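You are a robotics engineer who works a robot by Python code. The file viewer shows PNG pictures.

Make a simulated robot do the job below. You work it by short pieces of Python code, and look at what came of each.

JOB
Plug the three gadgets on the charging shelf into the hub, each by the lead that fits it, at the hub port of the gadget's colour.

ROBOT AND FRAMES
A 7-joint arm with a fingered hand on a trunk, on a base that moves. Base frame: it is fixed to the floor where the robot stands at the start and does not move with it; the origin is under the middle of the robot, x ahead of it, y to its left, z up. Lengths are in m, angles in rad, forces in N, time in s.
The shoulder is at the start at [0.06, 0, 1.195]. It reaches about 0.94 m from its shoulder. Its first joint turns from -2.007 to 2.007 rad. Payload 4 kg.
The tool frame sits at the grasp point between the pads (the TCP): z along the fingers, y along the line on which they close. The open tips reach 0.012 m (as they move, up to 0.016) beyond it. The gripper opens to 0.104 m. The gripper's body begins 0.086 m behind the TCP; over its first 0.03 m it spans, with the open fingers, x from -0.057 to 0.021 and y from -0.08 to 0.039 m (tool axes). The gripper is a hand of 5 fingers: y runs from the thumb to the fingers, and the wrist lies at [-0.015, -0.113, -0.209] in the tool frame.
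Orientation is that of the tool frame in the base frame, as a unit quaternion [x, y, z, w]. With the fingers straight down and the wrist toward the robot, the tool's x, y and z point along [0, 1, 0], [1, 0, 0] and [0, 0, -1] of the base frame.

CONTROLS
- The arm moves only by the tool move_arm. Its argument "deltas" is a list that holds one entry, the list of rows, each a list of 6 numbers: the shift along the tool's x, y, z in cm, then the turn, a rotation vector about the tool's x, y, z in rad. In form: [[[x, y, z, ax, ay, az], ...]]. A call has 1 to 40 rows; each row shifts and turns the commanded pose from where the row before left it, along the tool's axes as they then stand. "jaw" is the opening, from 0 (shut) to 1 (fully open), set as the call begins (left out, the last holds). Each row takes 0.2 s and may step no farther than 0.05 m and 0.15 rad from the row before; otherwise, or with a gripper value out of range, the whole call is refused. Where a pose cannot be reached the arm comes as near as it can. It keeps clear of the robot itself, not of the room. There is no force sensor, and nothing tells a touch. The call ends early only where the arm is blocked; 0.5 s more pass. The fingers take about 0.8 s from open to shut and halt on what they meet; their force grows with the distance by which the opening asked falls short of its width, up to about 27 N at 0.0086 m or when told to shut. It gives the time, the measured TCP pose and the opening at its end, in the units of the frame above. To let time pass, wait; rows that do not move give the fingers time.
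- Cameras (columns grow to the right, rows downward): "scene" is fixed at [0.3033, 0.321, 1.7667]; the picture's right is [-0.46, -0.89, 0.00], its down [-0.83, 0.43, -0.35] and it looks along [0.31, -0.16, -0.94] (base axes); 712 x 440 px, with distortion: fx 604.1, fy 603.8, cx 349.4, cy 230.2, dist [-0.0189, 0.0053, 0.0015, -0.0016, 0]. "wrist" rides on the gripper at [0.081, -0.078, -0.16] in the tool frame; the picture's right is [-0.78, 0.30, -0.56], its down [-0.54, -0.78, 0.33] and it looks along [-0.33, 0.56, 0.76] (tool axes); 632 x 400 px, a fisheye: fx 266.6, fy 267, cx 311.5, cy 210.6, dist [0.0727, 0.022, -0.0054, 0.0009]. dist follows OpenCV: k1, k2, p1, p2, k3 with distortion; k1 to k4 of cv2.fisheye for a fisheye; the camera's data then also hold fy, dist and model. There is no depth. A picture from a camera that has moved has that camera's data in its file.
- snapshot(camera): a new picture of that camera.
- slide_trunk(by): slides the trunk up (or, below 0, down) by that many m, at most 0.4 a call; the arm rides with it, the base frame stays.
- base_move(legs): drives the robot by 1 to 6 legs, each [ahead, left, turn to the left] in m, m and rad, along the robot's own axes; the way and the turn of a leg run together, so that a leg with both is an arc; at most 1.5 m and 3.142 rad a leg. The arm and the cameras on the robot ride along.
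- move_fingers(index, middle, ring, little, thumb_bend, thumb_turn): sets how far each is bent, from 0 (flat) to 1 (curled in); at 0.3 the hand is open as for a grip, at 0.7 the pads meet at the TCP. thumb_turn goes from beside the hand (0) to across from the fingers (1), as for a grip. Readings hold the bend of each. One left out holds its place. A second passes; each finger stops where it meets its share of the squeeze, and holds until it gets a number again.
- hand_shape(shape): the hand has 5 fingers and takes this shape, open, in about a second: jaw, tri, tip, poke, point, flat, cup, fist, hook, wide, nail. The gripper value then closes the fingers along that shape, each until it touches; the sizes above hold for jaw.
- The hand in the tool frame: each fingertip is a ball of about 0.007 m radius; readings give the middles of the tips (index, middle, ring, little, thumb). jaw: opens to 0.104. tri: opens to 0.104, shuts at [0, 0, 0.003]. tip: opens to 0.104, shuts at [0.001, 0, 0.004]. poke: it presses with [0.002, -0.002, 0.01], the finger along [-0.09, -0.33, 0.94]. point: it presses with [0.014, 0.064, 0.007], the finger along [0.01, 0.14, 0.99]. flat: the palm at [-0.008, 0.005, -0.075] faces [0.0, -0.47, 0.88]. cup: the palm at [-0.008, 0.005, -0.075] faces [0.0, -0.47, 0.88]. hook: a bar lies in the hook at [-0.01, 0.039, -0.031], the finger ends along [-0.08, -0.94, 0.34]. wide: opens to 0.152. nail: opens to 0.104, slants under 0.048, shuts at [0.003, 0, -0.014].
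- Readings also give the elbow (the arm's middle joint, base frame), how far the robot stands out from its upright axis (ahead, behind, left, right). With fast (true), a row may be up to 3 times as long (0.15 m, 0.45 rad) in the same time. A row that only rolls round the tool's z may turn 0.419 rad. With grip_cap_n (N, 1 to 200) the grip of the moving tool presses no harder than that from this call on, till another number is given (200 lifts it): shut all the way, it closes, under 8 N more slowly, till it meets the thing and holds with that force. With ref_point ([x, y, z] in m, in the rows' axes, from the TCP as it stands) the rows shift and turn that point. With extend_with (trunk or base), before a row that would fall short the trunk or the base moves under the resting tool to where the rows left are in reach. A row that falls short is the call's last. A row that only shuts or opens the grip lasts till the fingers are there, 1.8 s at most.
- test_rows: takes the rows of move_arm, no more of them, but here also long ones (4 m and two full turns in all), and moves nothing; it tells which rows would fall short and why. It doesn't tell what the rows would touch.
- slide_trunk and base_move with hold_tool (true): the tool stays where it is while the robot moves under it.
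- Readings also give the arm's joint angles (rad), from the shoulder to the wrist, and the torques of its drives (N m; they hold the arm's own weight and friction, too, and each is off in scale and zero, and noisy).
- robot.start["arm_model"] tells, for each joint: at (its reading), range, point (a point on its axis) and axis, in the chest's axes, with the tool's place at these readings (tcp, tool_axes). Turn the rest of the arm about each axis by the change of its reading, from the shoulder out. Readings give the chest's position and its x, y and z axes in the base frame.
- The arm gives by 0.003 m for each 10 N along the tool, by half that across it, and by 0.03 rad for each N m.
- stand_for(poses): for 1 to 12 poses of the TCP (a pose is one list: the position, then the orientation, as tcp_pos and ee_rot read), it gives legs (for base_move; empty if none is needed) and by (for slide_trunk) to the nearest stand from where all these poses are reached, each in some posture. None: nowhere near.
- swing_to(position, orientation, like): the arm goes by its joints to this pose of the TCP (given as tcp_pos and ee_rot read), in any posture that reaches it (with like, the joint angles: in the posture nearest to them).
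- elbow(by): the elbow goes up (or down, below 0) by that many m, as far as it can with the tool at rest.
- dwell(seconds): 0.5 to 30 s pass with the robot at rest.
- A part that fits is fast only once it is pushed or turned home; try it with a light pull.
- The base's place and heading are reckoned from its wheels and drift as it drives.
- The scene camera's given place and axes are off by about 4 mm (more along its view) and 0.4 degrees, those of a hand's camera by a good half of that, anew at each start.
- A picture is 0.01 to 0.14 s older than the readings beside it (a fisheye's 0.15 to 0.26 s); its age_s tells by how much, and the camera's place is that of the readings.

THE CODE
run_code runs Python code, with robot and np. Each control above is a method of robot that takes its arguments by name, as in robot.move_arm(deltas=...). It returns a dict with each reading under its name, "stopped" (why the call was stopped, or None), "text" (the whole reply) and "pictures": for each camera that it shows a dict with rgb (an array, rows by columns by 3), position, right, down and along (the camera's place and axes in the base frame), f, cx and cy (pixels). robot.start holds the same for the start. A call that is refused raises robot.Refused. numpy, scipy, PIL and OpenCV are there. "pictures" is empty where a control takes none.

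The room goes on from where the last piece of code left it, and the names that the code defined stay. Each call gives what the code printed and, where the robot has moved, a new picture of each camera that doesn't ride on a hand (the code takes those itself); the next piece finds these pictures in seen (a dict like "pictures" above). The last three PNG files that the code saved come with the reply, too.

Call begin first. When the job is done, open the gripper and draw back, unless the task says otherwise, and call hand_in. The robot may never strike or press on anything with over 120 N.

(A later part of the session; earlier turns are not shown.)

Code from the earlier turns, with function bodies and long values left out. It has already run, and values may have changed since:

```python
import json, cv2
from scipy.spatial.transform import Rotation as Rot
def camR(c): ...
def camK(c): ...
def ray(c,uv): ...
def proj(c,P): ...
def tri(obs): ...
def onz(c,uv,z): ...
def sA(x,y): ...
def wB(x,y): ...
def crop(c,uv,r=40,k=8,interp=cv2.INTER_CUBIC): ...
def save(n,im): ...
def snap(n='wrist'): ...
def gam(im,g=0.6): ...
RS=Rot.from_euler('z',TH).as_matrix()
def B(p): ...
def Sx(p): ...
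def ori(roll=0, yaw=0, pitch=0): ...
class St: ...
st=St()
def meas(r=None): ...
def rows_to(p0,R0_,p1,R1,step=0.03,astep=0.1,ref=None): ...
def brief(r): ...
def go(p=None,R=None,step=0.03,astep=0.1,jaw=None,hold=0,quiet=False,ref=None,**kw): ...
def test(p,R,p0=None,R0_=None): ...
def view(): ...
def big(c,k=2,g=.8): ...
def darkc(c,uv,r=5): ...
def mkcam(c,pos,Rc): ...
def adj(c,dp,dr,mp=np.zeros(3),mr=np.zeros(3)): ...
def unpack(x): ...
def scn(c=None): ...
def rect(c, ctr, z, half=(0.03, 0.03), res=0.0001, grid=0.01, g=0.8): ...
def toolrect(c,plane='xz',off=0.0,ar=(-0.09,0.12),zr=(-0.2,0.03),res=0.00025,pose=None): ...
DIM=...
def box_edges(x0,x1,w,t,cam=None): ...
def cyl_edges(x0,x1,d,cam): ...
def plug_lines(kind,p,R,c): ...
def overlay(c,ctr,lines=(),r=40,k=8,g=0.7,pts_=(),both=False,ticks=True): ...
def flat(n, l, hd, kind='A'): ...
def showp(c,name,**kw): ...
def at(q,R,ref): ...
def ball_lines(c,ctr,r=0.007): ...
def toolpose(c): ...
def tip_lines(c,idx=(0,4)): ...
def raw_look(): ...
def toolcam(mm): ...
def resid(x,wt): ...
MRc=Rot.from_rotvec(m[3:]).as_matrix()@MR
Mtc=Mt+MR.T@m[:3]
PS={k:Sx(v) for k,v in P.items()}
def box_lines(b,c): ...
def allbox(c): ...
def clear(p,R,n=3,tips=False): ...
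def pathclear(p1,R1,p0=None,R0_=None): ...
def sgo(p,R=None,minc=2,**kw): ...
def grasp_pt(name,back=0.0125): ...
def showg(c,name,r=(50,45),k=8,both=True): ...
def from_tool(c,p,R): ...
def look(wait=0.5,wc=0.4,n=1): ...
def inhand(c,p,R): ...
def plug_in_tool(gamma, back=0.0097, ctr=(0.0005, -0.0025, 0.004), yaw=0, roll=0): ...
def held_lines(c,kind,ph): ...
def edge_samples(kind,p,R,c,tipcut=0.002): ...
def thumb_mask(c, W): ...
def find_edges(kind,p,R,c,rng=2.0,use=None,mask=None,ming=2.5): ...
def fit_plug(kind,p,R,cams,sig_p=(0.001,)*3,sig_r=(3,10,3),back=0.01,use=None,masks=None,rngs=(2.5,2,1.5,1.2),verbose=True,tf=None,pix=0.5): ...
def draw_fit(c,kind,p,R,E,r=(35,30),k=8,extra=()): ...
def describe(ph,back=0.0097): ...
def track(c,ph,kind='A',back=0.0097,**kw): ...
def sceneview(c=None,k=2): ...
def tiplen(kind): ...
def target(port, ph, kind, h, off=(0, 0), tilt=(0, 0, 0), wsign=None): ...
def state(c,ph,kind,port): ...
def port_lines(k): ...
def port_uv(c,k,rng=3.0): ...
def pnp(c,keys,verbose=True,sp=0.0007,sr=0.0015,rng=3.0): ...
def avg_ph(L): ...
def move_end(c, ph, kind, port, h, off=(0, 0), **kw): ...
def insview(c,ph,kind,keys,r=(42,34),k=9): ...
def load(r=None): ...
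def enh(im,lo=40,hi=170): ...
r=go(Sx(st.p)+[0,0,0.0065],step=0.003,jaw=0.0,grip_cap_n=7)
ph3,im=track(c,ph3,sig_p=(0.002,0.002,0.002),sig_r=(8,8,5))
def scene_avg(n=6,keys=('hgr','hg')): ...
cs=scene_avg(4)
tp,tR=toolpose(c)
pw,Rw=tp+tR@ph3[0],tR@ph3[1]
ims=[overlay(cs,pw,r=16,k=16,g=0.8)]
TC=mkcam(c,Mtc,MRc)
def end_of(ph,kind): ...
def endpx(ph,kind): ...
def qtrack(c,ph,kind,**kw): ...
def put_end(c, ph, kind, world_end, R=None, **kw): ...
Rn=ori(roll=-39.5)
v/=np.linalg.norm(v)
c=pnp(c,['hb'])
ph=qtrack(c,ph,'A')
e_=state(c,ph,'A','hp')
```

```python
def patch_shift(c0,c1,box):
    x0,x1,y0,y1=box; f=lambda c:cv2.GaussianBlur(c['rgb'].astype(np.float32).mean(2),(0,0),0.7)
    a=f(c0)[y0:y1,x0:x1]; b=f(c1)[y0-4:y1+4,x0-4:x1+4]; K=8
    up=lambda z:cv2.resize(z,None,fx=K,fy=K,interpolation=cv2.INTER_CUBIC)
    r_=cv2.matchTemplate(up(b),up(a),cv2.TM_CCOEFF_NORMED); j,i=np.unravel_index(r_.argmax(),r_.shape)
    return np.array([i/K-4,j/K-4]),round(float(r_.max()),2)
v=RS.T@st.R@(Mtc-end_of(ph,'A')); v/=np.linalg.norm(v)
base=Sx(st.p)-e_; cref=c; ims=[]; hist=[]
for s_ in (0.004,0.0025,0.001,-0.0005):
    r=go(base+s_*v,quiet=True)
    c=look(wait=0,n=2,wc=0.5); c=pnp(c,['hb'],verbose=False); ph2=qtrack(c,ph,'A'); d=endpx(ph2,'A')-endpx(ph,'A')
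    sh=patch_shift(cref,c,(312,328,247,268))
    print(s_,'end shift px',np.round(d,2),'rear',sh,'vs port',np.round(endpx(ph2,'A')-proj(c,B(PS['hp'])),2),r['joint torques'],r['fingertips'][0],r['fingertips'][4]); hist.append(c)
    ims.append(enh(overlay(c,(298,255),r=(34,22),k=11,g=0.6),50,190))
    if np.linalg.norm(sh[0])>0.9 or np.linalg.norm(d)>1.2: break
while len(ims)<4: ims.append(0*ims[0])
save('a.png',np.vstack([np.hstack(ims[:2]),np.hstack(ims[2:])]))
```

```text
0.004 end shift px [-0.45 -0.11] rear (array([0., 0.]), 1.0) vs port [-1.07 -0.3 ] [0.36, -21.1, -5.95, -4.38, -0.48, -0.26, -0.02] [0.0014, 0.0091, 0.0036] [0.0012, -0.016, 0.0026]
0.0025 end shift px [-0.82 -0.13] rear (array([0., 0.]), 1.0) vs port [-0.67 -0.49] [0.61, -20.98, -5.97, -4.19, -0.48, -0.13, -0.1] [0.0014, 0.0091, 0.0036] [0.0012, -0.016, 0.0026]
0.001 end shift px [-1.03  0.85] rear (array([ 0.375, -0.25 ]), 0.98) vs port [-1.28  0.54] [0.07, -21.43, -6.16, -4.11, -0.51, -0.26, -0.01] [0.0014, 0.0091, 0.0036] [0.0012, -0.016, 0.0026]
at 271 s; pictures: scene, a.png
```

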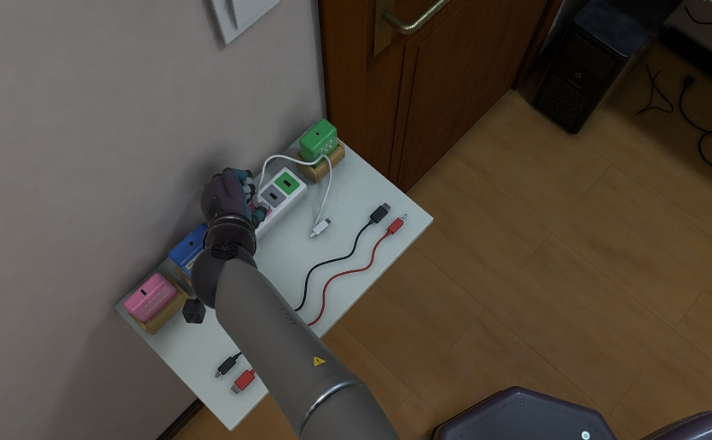

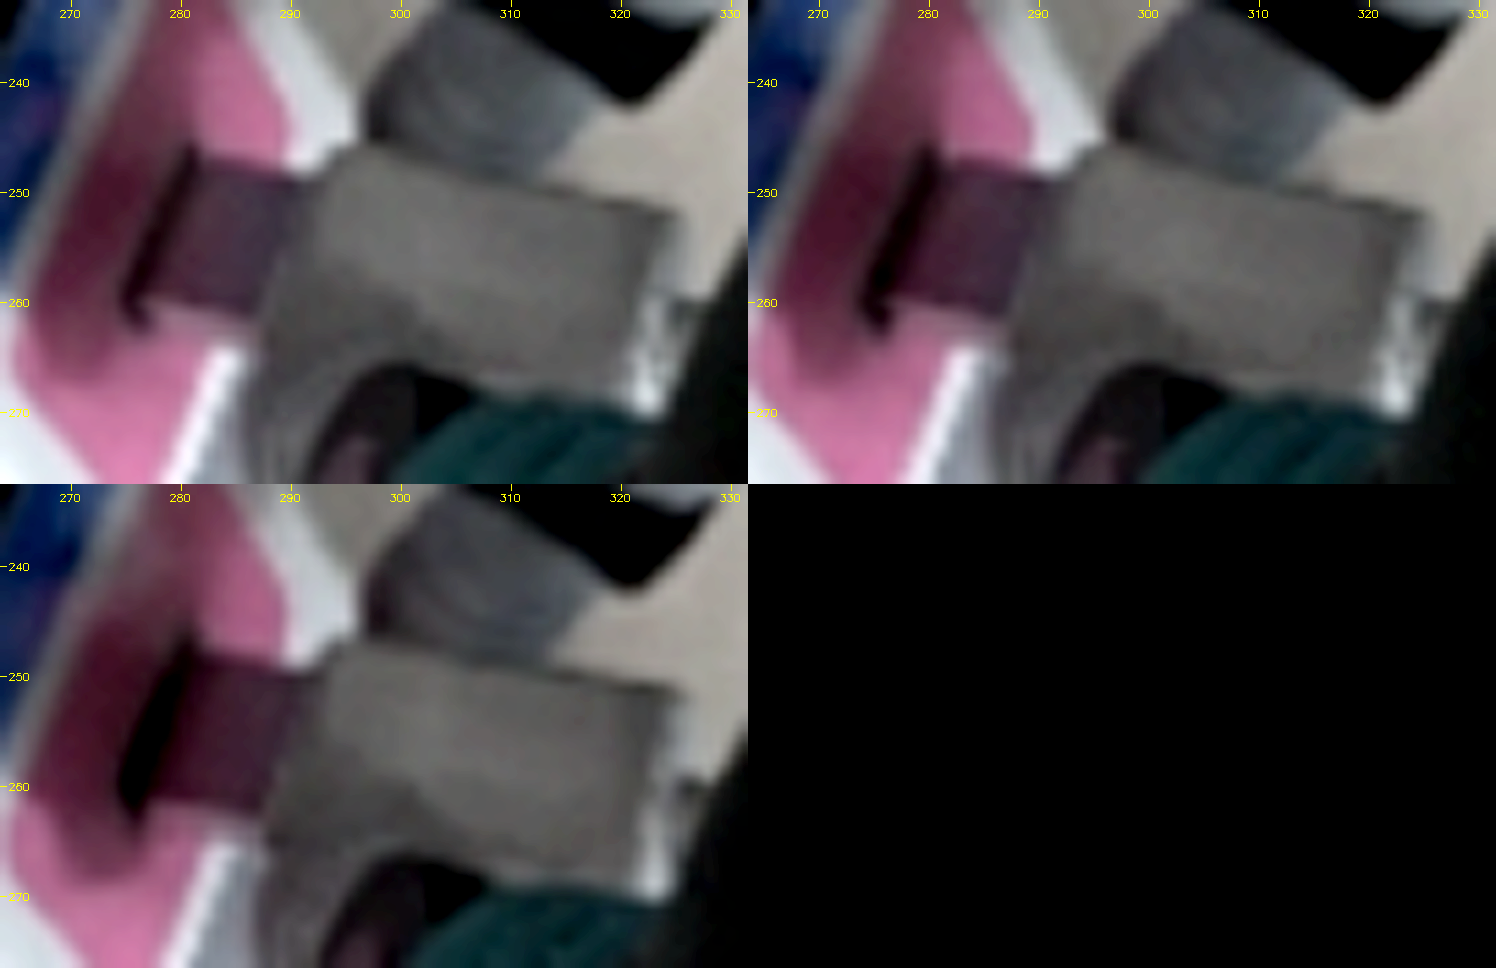

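```python
cN=look(wait=0,n=6,wc=0.5); cN=pnp(cN,['hb'])
for cc in (hist[0],hist[1],cN):
    p_=qtrack(cc,ph,'A',sig_r=(4,6,4),use=lambda n:not n.startswith('end')); describe(p_); state(cc,p_,'A','hp')
def nose_lines(c,kind,ph):
    tp,tR=toolpose(c); t=DIM[kind]['tip']; ch=DIM[kind].get('ch',0.0007); L=[]
    rc=lambda x,w,h:np.array([[x,w/2,h/2],[x,-w/2,h/2],[x,-w/2,-h/2],[x,w/2,-h/2],[x,w/2,h/2]])
    for q in (rc(t[1],t[2]-2*ch,t[3]-2*ch),rc(t[1]-0.0025,t[2],t[3])): L.append((tp+(ph[0]+q@ph[1].T)@tR.T,(255,255,0)))
    return L
save('a.png',np.vstack([enh(overlay(cc,(283,255),nose_lines(cc,'A',pp_)+port_lines('hp'),r=(17,14),k=22,g=0.5,both=True),50,190) for cc,pp_ in ((cref,ph),(cN,p_))]))
```

```text
pnp shift mm [-1.29  0.24 -1.38] rot [-0.01  0.01  0.01] res {'hb': [-0.1, 0.1]}
gamma 46.6  lean y -0.9  width axis [ 0.0238 -0.9986 -0.0471] pinch [-0.  -4.3  0.6]
end rel port mm [-1.67  3.63  1.49] axis tilt n,l deg [-0.9  7.1] twist -2.8
gamma 46.2  lean y -0.9  width axis [ 0.0263 -0.9984 -0.0509] pinch [-0.  -4.3  0.7]
end rel port mm [-0.9   2.27  1.32] axis tilt n,l deg [-1.   6.7] twist -3.1
gamma 46.2  lean y -3.4  width axis [-0.0209 -0.9977 -0.0644] pinch [-0.4 -4.6  0.5]
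end rel port mm [-1.41  0.84  0.68] axis tilt n,l deg [-3.5  6.6] twist -1.5
at 271 s; pictures: a.png
```

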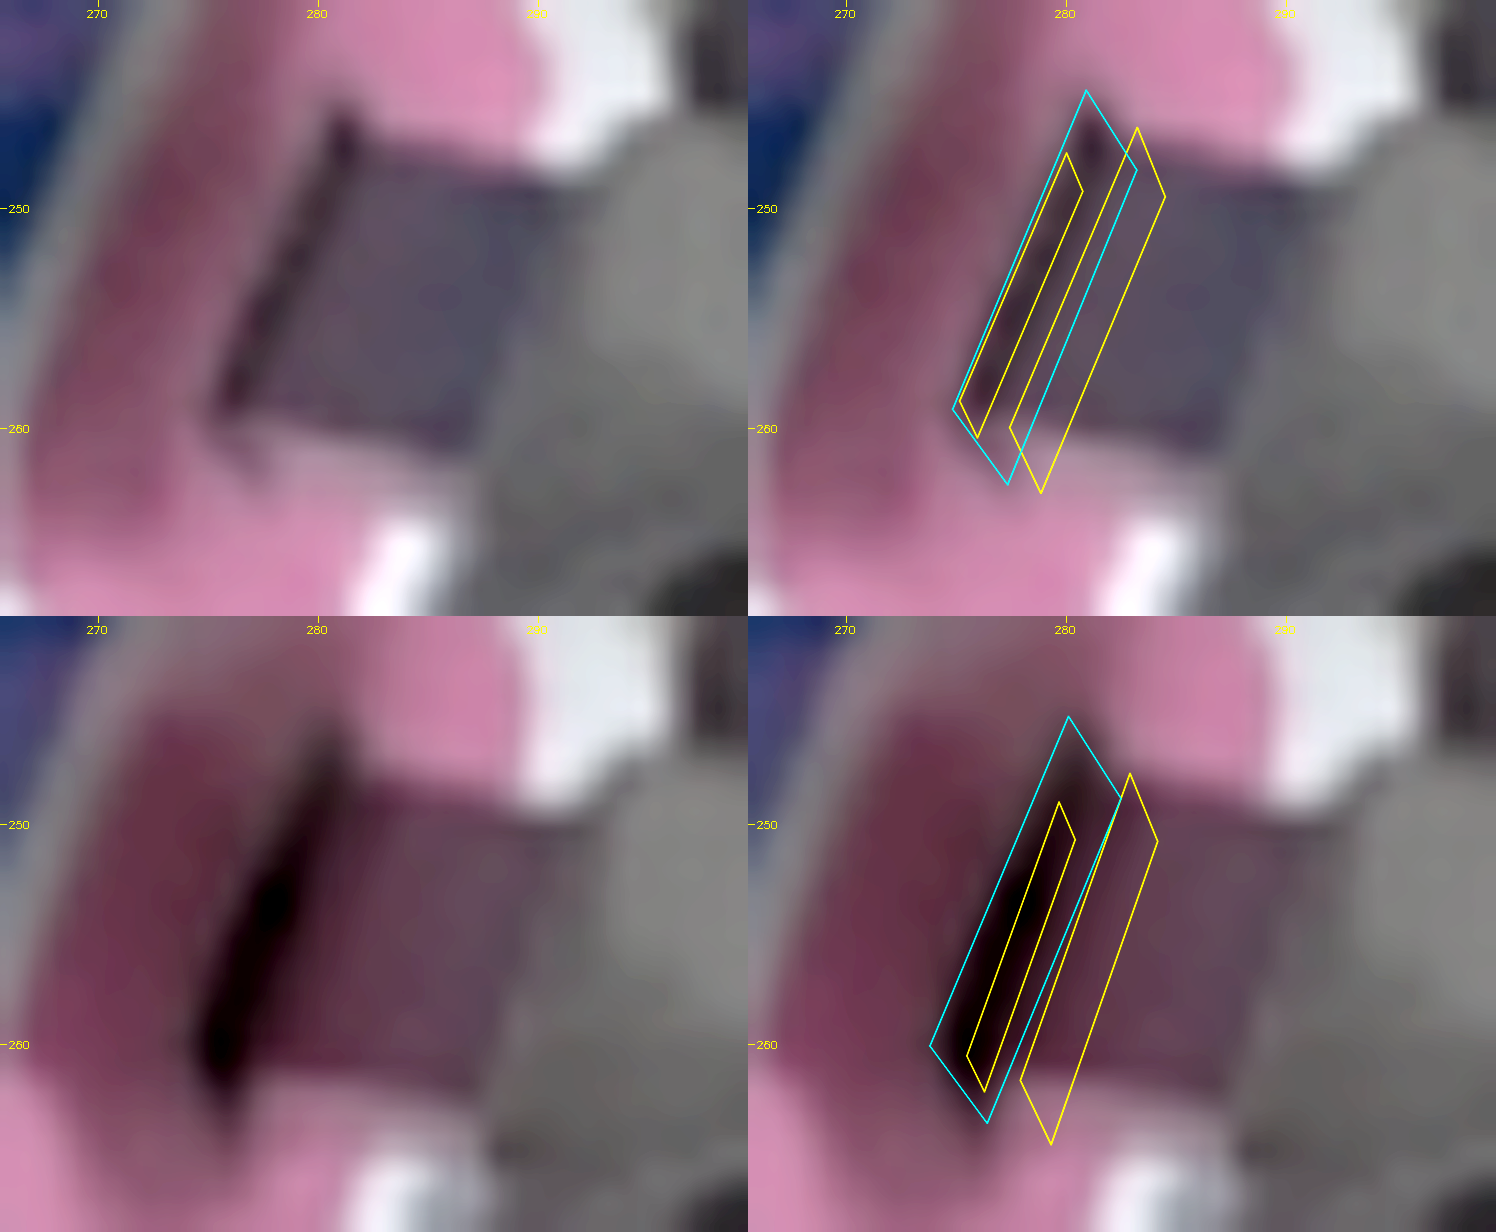

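```python
ph=p_; cref=cN; ims=[]; p0=Sx(st.p)
for dz in (0.0008,0.0016,0.0024,0.0032):
    r=go(p0+[0,0,-dz],quiet=True)
    c=look(wait=0,n=3,wc=0.5); c=pnp(c,['hb'],verbose=False); ph2=qtrack(c,ph,'A',sig_r=(4,6,4),use=lambda n:not n.startswith('end'))
    sh=patch_shift(cref,c,(312,328,247,268)); fr=patch_shift(cref,c,(286,298,244,262))
    print(dz,'rear',sh,'front',fr,'hb px',port_uv(c,'hb')[0],r['joint torques'],r['fingertips'][0],r['fingertips'][4]); state(c,ph2,'A','hp')
    ims.append(enh(overlay(c,(298,255),r=(34,22),k=11,g=0.6),50,190))
    if sh[0][0]>1.0: break
while len(ims)<4: ims.append(0*ims[0])
save('a.png',np.vstack([np.hstack(ims[:2]),np.hstack(ims[2:])]))
```

```text
0.0008 rear (array([0., 0.]), 1.0) front (array([0., 0.]), 1.0) hb px [263.1319 231.6046] [0.17, -21.4, -6.08, -3.91, -0.51, -0.2, -0.03] [0.0014, 0.0091, 0.0036] [0.0007, -0.016, 0.0032]
end rel port mm [-1.67  1.18  0.69] axis tilt n,l deg [-4.1  7.9] twist -1.5
0.0016 rear (array([-0.25 ,  0.375]), 0.99) front (array([ 0.375, -0.125]), 0.99) hb px [264.792  230.9781] [0.47, -20.95, -5.83, -4.24, -0.47, -0.13, -0.06] [0.0014, 0.0091, 0.0036] [0.0006, -0.016, 0.0028]
end rel port mm [-1.68  0.69 -0.7 ] axis tilt n,l deg [-2.8  7.5] twist -1.6
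0.0024 rear (array([-0.125,  0.25 ]), 0.99) front (array([0.25, 0.  ]), 0.99) hb px [264.4664 231.6199] [0.12, -21.29, -5.82, -4.34, -0.42, -0.23, -0.02] [0.0014, 0.0091, 0.0036] [0.0006, -0.016, 0.0028]
end rel port mm [-1.14  0.31 -0.79] axis tilt n,l deg [-2.7  6.5] twist -1.3
0.0032 rear (array([-0.125,  0.25 ]), 0.99) front (array([0.25, 0.  ]), 0.99) hb px [264.4624 231.7021] [-0.53, -20.65, -5.72, -4.44, -0.33, -0.1, 0.05] [0.0014, 0.0091, 0.0036] [0.0006, -0.016, 0.0028]
end rel port mm [-0.82 -0.16 -1.  ] axis tilt n,l deg [-2.4  6. ] twist -1.3
at 274 s; pictures: scene, a.png
```

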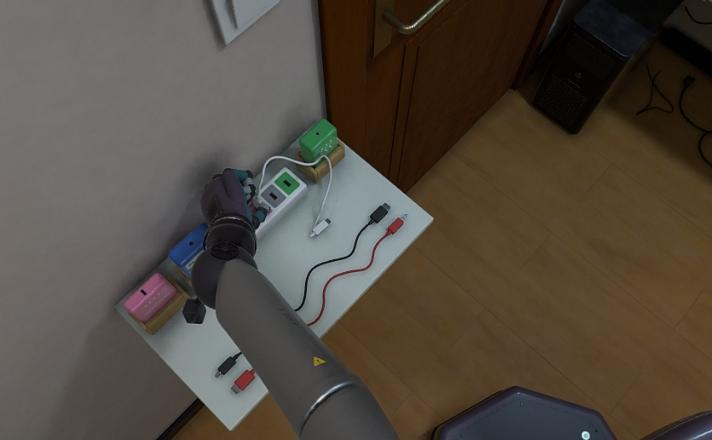

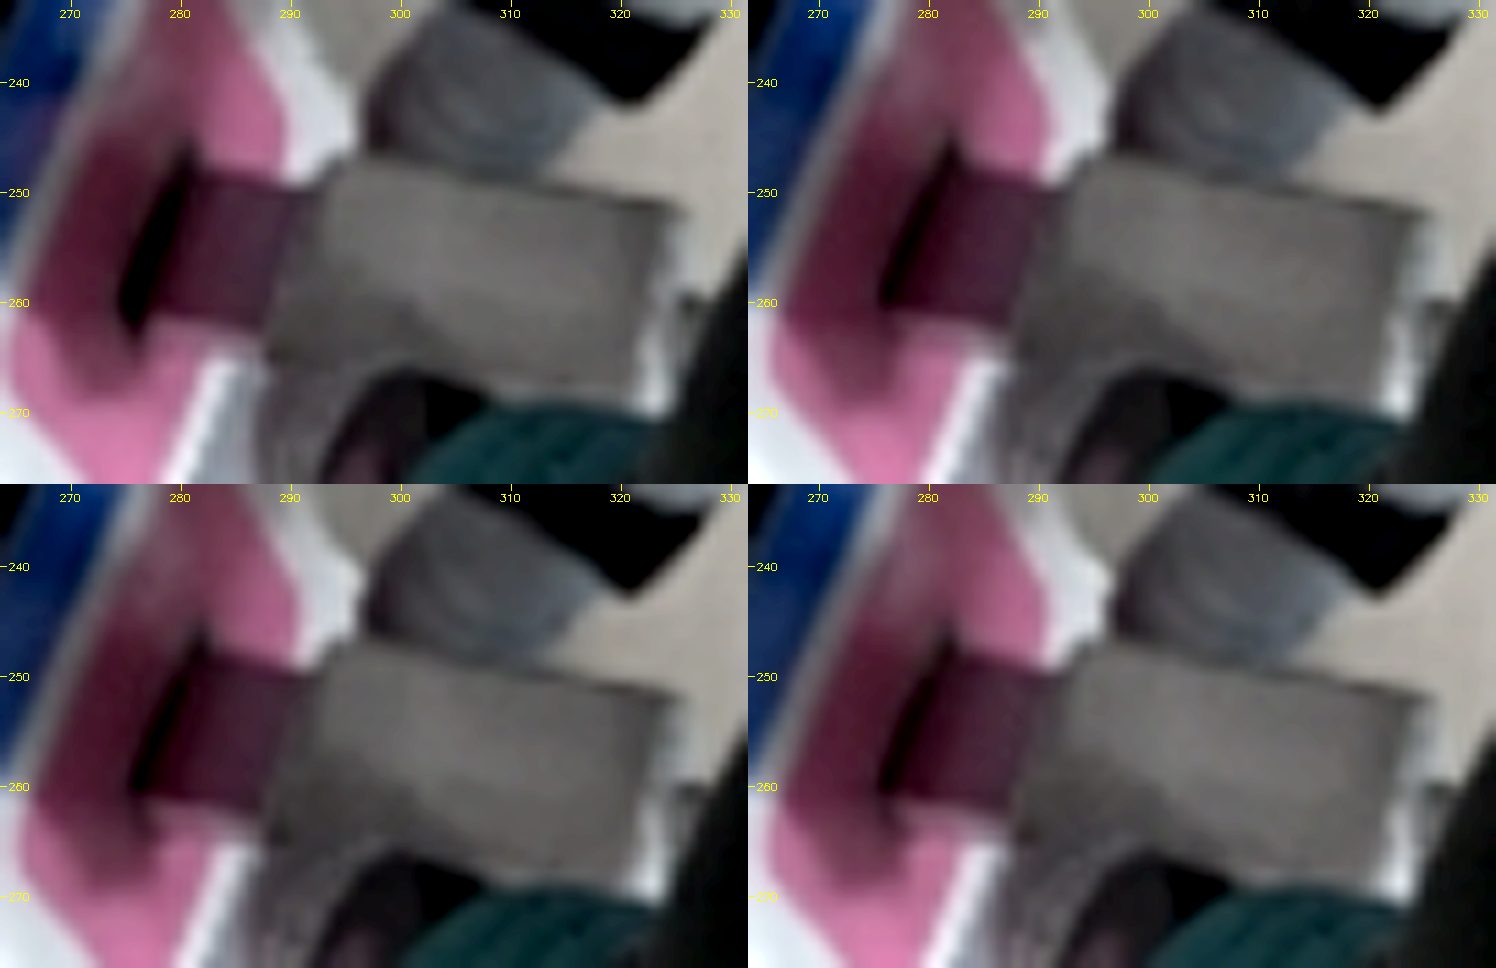

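```python
def step_report(r,cref,port='hp',ref='hb'):
    c=look(wait=0,n=2,wc=0.5); c=pnp(c,[ref],verbose=False,rng=4)
    sh=patch_shift(cref,c,(312,328,247,268)); fr=patch_shift(cref,c,(286,298,244,262))
    tp,tR=toolpose(c)
    print('rear',sh,'front',fr,'tool-cmd',np.round(Sx(tp-st.p)*1000,1),'z',round(tp[2],4),r['joint torques'],r['fingertips'][0],r['fingertips'][4])
    return c,sh
ims=[]
for dz in (0.0042,0.0052,0.0062,0.0072):
    r=go(p0+[0,0,-dz],quiet=True); c,sh=step_report(r,cref)
    ims.append(enh(overlay(c,(298,255),r=(34,22),k=11,g=0.6),50,190))
    if sh[0][0]>1.0 or r['joint torques'][1]>-18.5: break
while len(ims)<4: ims.append(0*ims[0])
save('a.png',np.vstack([np.hstack(ims[:2]),np.hstack(ims[2:])]))
```

```text
rear (array([0.75 , 0.625]), 0.96) front (array([0.875, 0.125]), 0.96) tool-cmd [-1.3 -0.3 -0.5] z 0.9289 [-0.11, -19.7, -4.68, -3.89, -0.18, -0.08, 0.04] [0.0014, 0.0091, 0.0036] [-0.0002, -0.0163, 0.0022]
rear (array([1.   , 0.125]), 0.94) front (array([1.25, 0.  ]), 0.97) tool-cmd [-1.3 -0.4  0.1] z 0.9284 [-0.36, -20.22, -5.01, -3.48, -0.22, -0.2, 0.02] [0.0014, 0.0091, 0.0036] [-0.0002, -0.0148, 0.0035]
rear (array([1.125, 0.   ]), 0.93) front (array([ 1.5  , -0.125]), 0.96) tool-cmd [-1.1 -0.8  0.6] z 0.928 [-0.52, -19.36, -4.58, -3.69, -0.11, -0.15, 0.11] [0.0014, 0.0091, 0.0036] [-0.0002, -0.0148, 0.0035]
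at 275 s; pictures: scene, a.png
```

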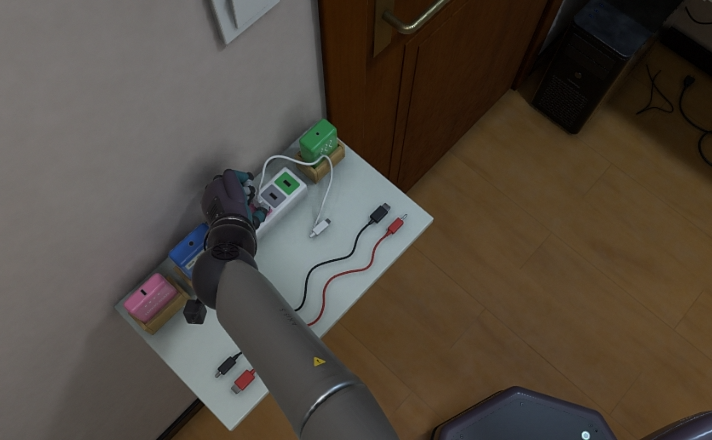

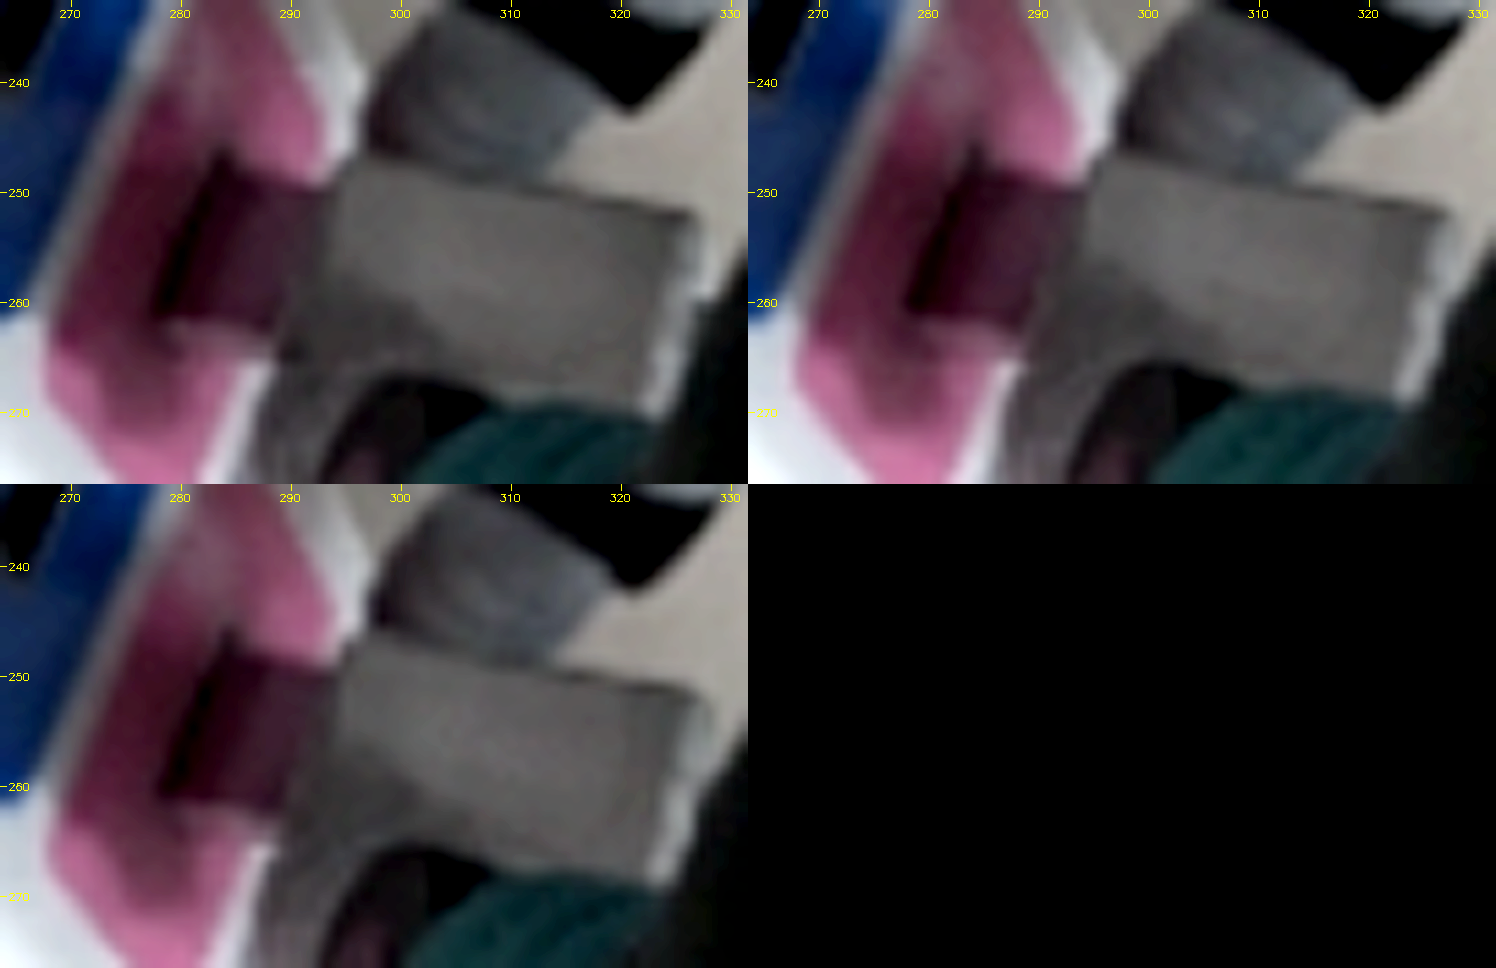

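```python
c=look(wait=0,n=5,wc=0.3); c=pnp(c,['hb'],rng=4)
for i in range(2):
    ph2=qtrack(c,ph2,'A',sig_p=(0.0015,0.001,0.001),sig_r=(4,6,4),use=lambda n:not n.startswith('end')); describe(ph2); state(c,ph2,'A','hp')
print(clear(Sx(st.p),st.R))
save('a.png',big(c,2,0.6)); 
save('b.png',np.hstack([enh(overlay(c,(298,255),held_lines(c,'A',ph2)+port_lines('hp')+tip_lines(c),r=(36,32),k=11,g=0.6),50,190),overlay(scene_avg(3),(235,230),r=(44,44),k=8,g=0.6)]))
```

```text
pnp shift mm [-1.27 -0.44 -0.42] rot [-0.01  0.    0.01] res {'hb': [-0.1, 0.1]}
gamma 44.6  lean y -1.9  width axis [ 0.0045 -0.9987 -0.0511] pinch [-1.2 -4.2 -0.5]
end rel port mm [-0.5  -0.59 -2.03] axis tilt n,l deg [-2.  5.] twist -2.2
gamma 44.2  lean y -1.7  width axis [ 0.01   -0.9986 -0.0518] pinch [-1.3 -4.2 -0.7]
end rel port mm [-0.45 -0.67 -1.93] axis tilt n,l deg [-1.8  4.6] twist -2.5
[(1.5, 'palm1', 'blue'), (5.0, 'tbase', 'blue'), (8.1, 'ipip', 'wall')]
scene offset px [0.05 0.05]
at 275 s; pictures: a.png, b.png
```

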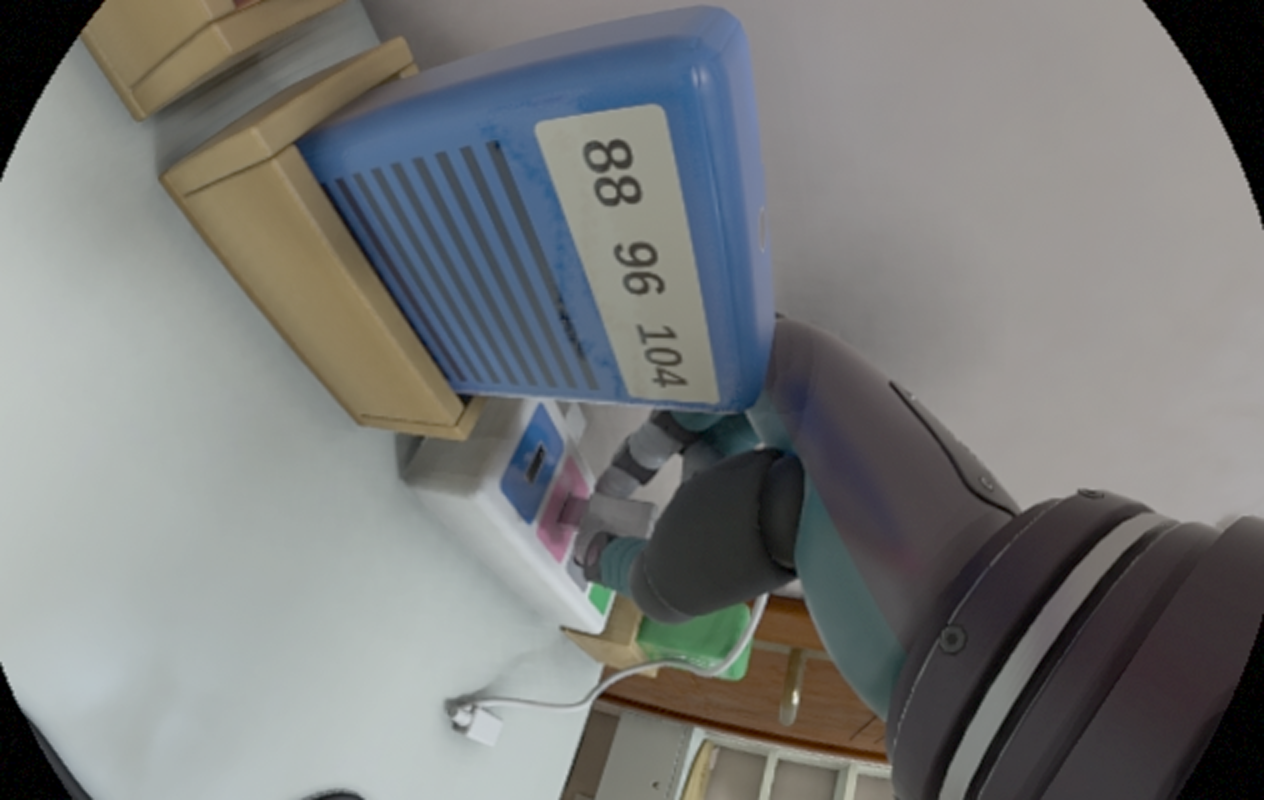

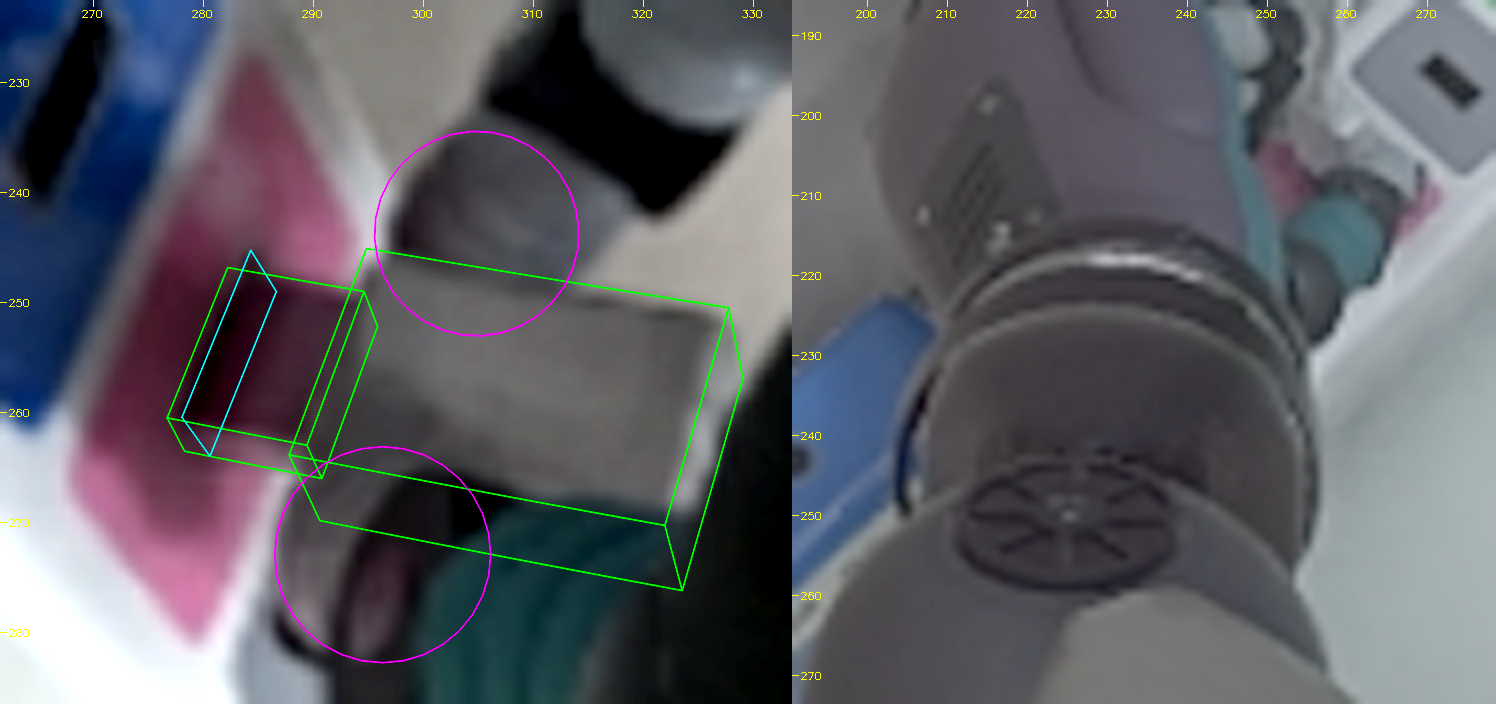

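```python
def pinch():
    t=np.array(st.last['fingertips']); return (t[0]+t[4])/2
def turn(dq=(0,0,0),dr=(0,0,0),ref=None,**kw):
    # shift a tool point by dq (mm, shelf axes) and turn about it by dr (deg, about shelf axes)
    ref=pinch() if ref is None else ref
    q=Sx(st.p+st.R@ref)+np.array(dq)/1000; R=Rot.from_rotvec(RS@np.radians(dr)).as_matrix()@st.R
    kw.setdefault('step',0.001); kw.setdefault('astep',0.03); kw.setdefault('quiet',True)
    return go(at(q,R,ref),R,ref=ref,**kw)
def check(ph,kind='A',port='hp',refs=('hb',),n=3,**kw):
    c=look(wait=0,n=n,wc=0.4); c=pnp(c,list(refs),verbose=False,rng=4,sp=0.001)
    for i in range(2): ph=qtrack(c,ph,kind,sig_p=(0.001,0.001,0.001),sig_r=(4,5,4),use=lambda n:not n.startswith('end'))
    describe(ph); state(c,ph,kind,port); r=st.last; tp,tR=toolpose(c); print('   tool-cmd',np.round(Sx(tp-st.p)*1000,1),r['joint torques'],r['fingertips'][0],r['fingertips'][4])
    return c,ph,enh(overlay(c,(298,255),held_lines(c,kind,ph)+port_lines(port),r=(34,22),k=11,g=0.6,both=True),50,190)
turn((-0.3,1.0,0),(4,0,0)); c,ph,i1=check(ph2)
turn((0,0.5,0),(4,0,0)); c,ph,i2=check(ph)
save('a.png',np.vstack([i1,i2]))
```

```text
gamma 41.5  lean y -2.3  width axis [ 0.0257 -0.9968 -0.0753] pinch [-1.  -4.4 -0.7]
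end rel port mm [-0.76  1.15 -2.87] axis tilt n,l deg [-2.3  5.9] twist -3.7
   tool-cmd [-0.8 -0.3 -0.2] [-0.53, -20.15, -3.73, -4.11, 0.11, -0.47, 0.06] [0.0014, 0.0091, 0.0036] [-0.0002, -0.0148, 0.0035]
gamma 40.1  lean y -3.1  width axis [ 0.0125 -0.9966 -0.0812] pinch [-0.4 -4.2 -1.5]
end rel port mm [-1.36  3.19 -2.15] axis tilt n,l deg [-3.1  8.4] twist -3.0
   tool-cmd [-1.4 -0.2 -0.1] [-0.81, -20.54, -3.5, -4.66, 0.17, -0.55, 0.09] [0.0014, 0.0091, 0.0036] [0.0009, -0.0155, 0.0034]
at 278 s; pictures: scene, a.png
```

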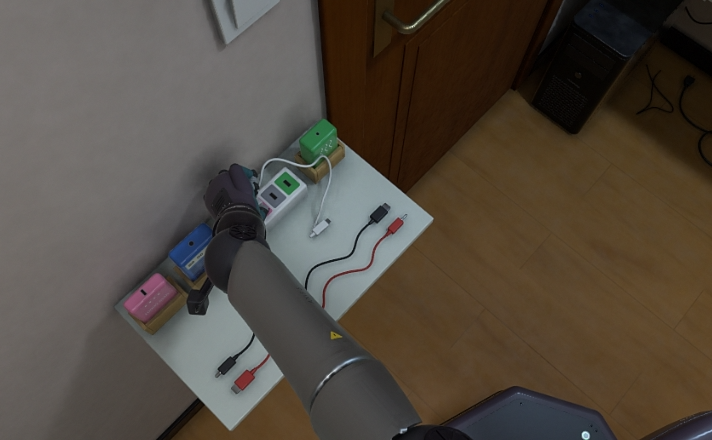

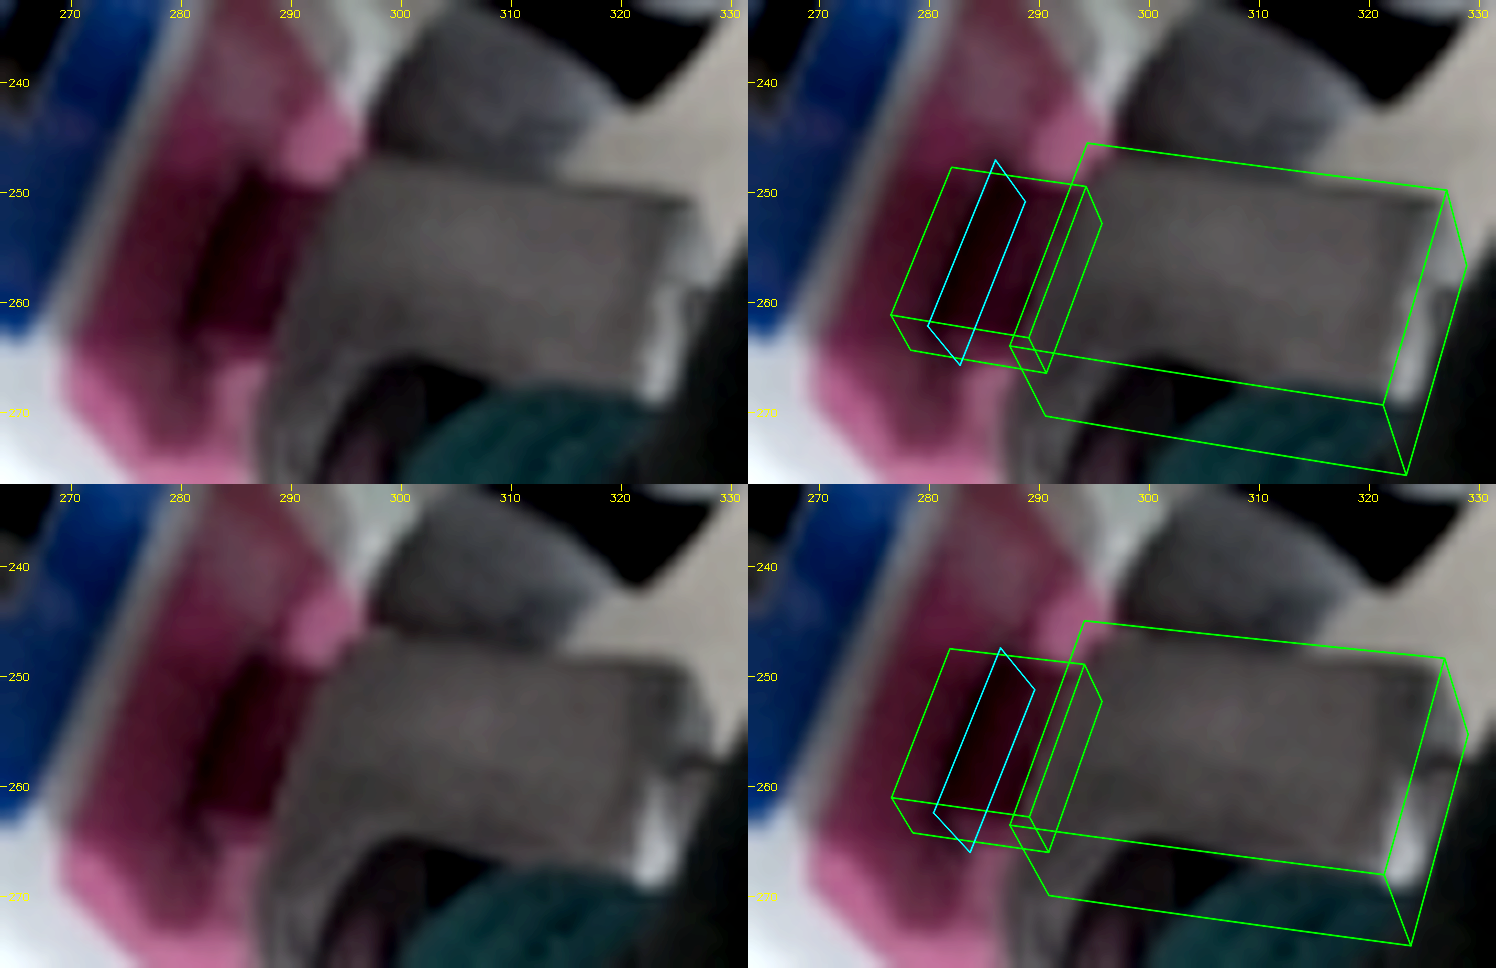

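```python
def insfit(c,kind,port,depth=0.005,tilt=(0,0,0),wsign=-1,verbose=True,sig_r=(1.5,3,2.5),mask=thumb_mask,use=lambda n:n.startswith('body')):
    # plug standing in its port: only depth and small tilts are free
    w=np.array([wsign*1.,0,0]); a=np.array([0,0,-1.]); Rw=RS@Rot.from_rotvec(np.radians(tilt)).as_matrix()@np.stack([a,w,np.cross(a,w)],1); L=tiplen(kind)
    best=None
    for d0 in (depth-0.0015,depth,depth+0.0015):
        p=B(PS[port])+Rw[:,0]*(d0-L)
        (pp,RR),E=fit_plug(kind,p,Rw,[c],sig_p=(0.003,0.0002,0.0002),sig_r=sig_r,back=-(L-d0),use=use,masks=[mask],verbose=False)
        sc_=sum(e[4]*np.exp(-((proj(c,pp+RR@e[1])-e[2])@e[3])**2/0.5) for e in E[0])
        if best is None or sc_>best[0]: best=(sc_,pp,RR,E)
    _,pp,RR,E=best; Rr=RS.T@RR; gap=Sx(pp)[2]-PS[port][2]
    if verbose: print('gap mm %.2f depth %.2f'%(gap*1000,(L-gap)*1000),'tilt n,l',np.round(np.degrees(Rr[:2,0]),1),'twist %.1f'%np.degrees(np.arctan(Rr[1,1]/Rr[0,1])),'score %.1f'%best[0])
    return pp,RR,gap
def icheck(kind='A',port='hp',refs=('hb',),depth=0.005,n=3,**kw):
    c=look(wait=0,n=n,wc=0.4); c=pnp(c,list(refs),verbose=False,rng=4,sp=0.001)
    pp,RR,gap=insfit(c,kind,port,depth,**kw); r=st.last; tp,tR=toolpose(c)
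    print('   balls rel port',[np.round((Sx(tp+tR@t)-PS[port])*1000,1).tolist() for t in c['tips'][[0,4]]],'tool-cmd',np.round(Sx(tp-st.p)*1000,1),r['joint torques'])
    return c,gap,enh(overlay(c,(298,255),plug_lines(kind,pp,RR,c)+port_lines(port),r=(34,22),k=11,g=0.6,both=True),50,190)
c,gap,i0=icheck()
turn((0,0,-1.5)); c,gap,i1=icheck(depth=0.01-gap+0.0005)
turn((0,0,-1.5)); c,gap,i2=icheck(depth=0.01-gap+0.0005)
save('a.png',np.vstack([i1,i2]))
```

```text
gap mm 7.15 depth 2.85 tilt n,l [-0.2  0.9] twist -0.4 score 21.1
   balls rel port [[13.1, -0.8, 12.1], [-11.5, -1.2, 12.5]] tool-cmd [-1.3 -0.2 -0. ] [-0.81, -20.54, -3.5, -4.66, 0.17, -0.55, 0.09]
gap mm 7.04 depth 2.96 tilt n,l [-1.1 -0.7] twist -0.2 score 24.7
   balls rel port [[13.4, -0.8, 11.6], [-11.2, -1.1, 12.1]] tool-cmd [-1.  -0.2  1. ] [-1.42, -19.27, -3.86, -4.66, 0.17, -0.46, 0.16]
gap mm 6.66 depth 3.34 tilt n,l [-2.  -2.4] twist -0.1 score 24.3
   balls rel port [[14.0, -0.8, 10.4], [-10.6, -1.1, 10.9]] tool-cmd [-0.4 -0.1  1.3] [-0.62, -18.04, -2.65, -4.04, 0.23, -0.4, 0.11]
at 279 s; pictures: scene, a.png
```

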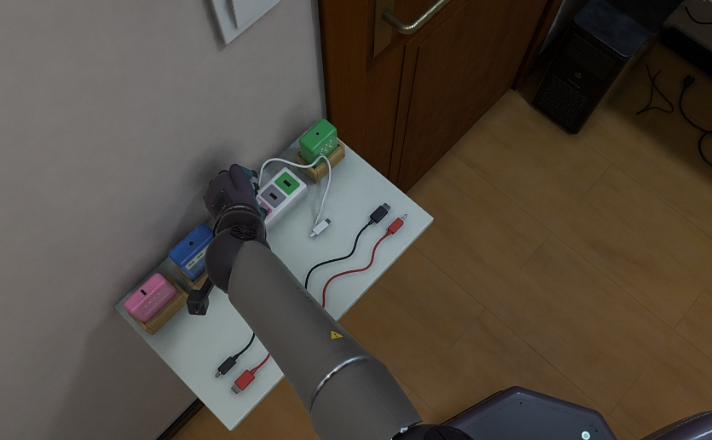

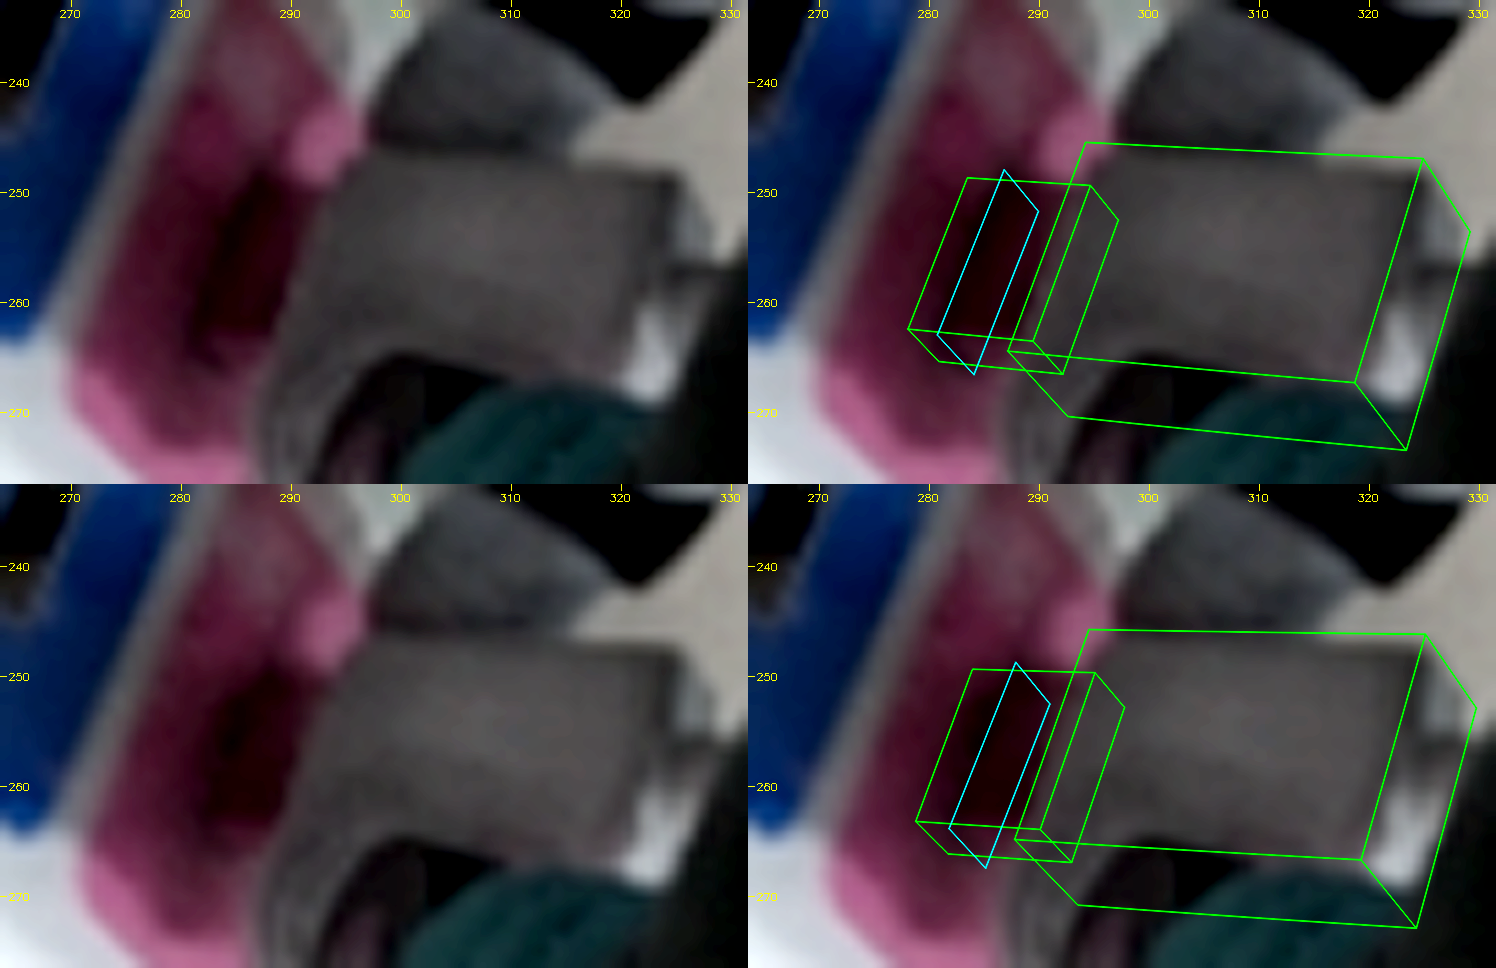

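```python
turn((-1.5,-0.4,0),jaw=0.0,grip_cap_n=10); c,gap,i1=icheck(depth=0.01-gap+0.0005)
turn((0,0,-1.5)); c,gap,i2=icheck(depth=0.01-gap+0.0005)
save('a.png',np.vstack([i1,i2]))
```

```text
gap mm 6.47 depth 3.53 tilt n,l [-0.9 -1. ] twist -0.2 score 24.5
   balls rel port [[13.3, -0.9, 10.3], [-10.2, -2.0, 11.0]] tool-cmd [0.4 0.1 1.2] [-1.21, -18.5, -3.28, -3.42, 0.18, 0.04, 0.13]
gap mm 6.30 depth 3.70 tilt n,l [-1.2 -1.2] twist -0.2 score 24.0
   balls rel port [[13.4, -0.9, 10.0], [-10.1, -2.0, 10.7]] tool-cmd [0.5 0.1 2.4] [-0.92, -17.45, -2.76, -3.42, 0.29, -0.01, 0.13]
at 280 s; pictures: scene, a.png
```

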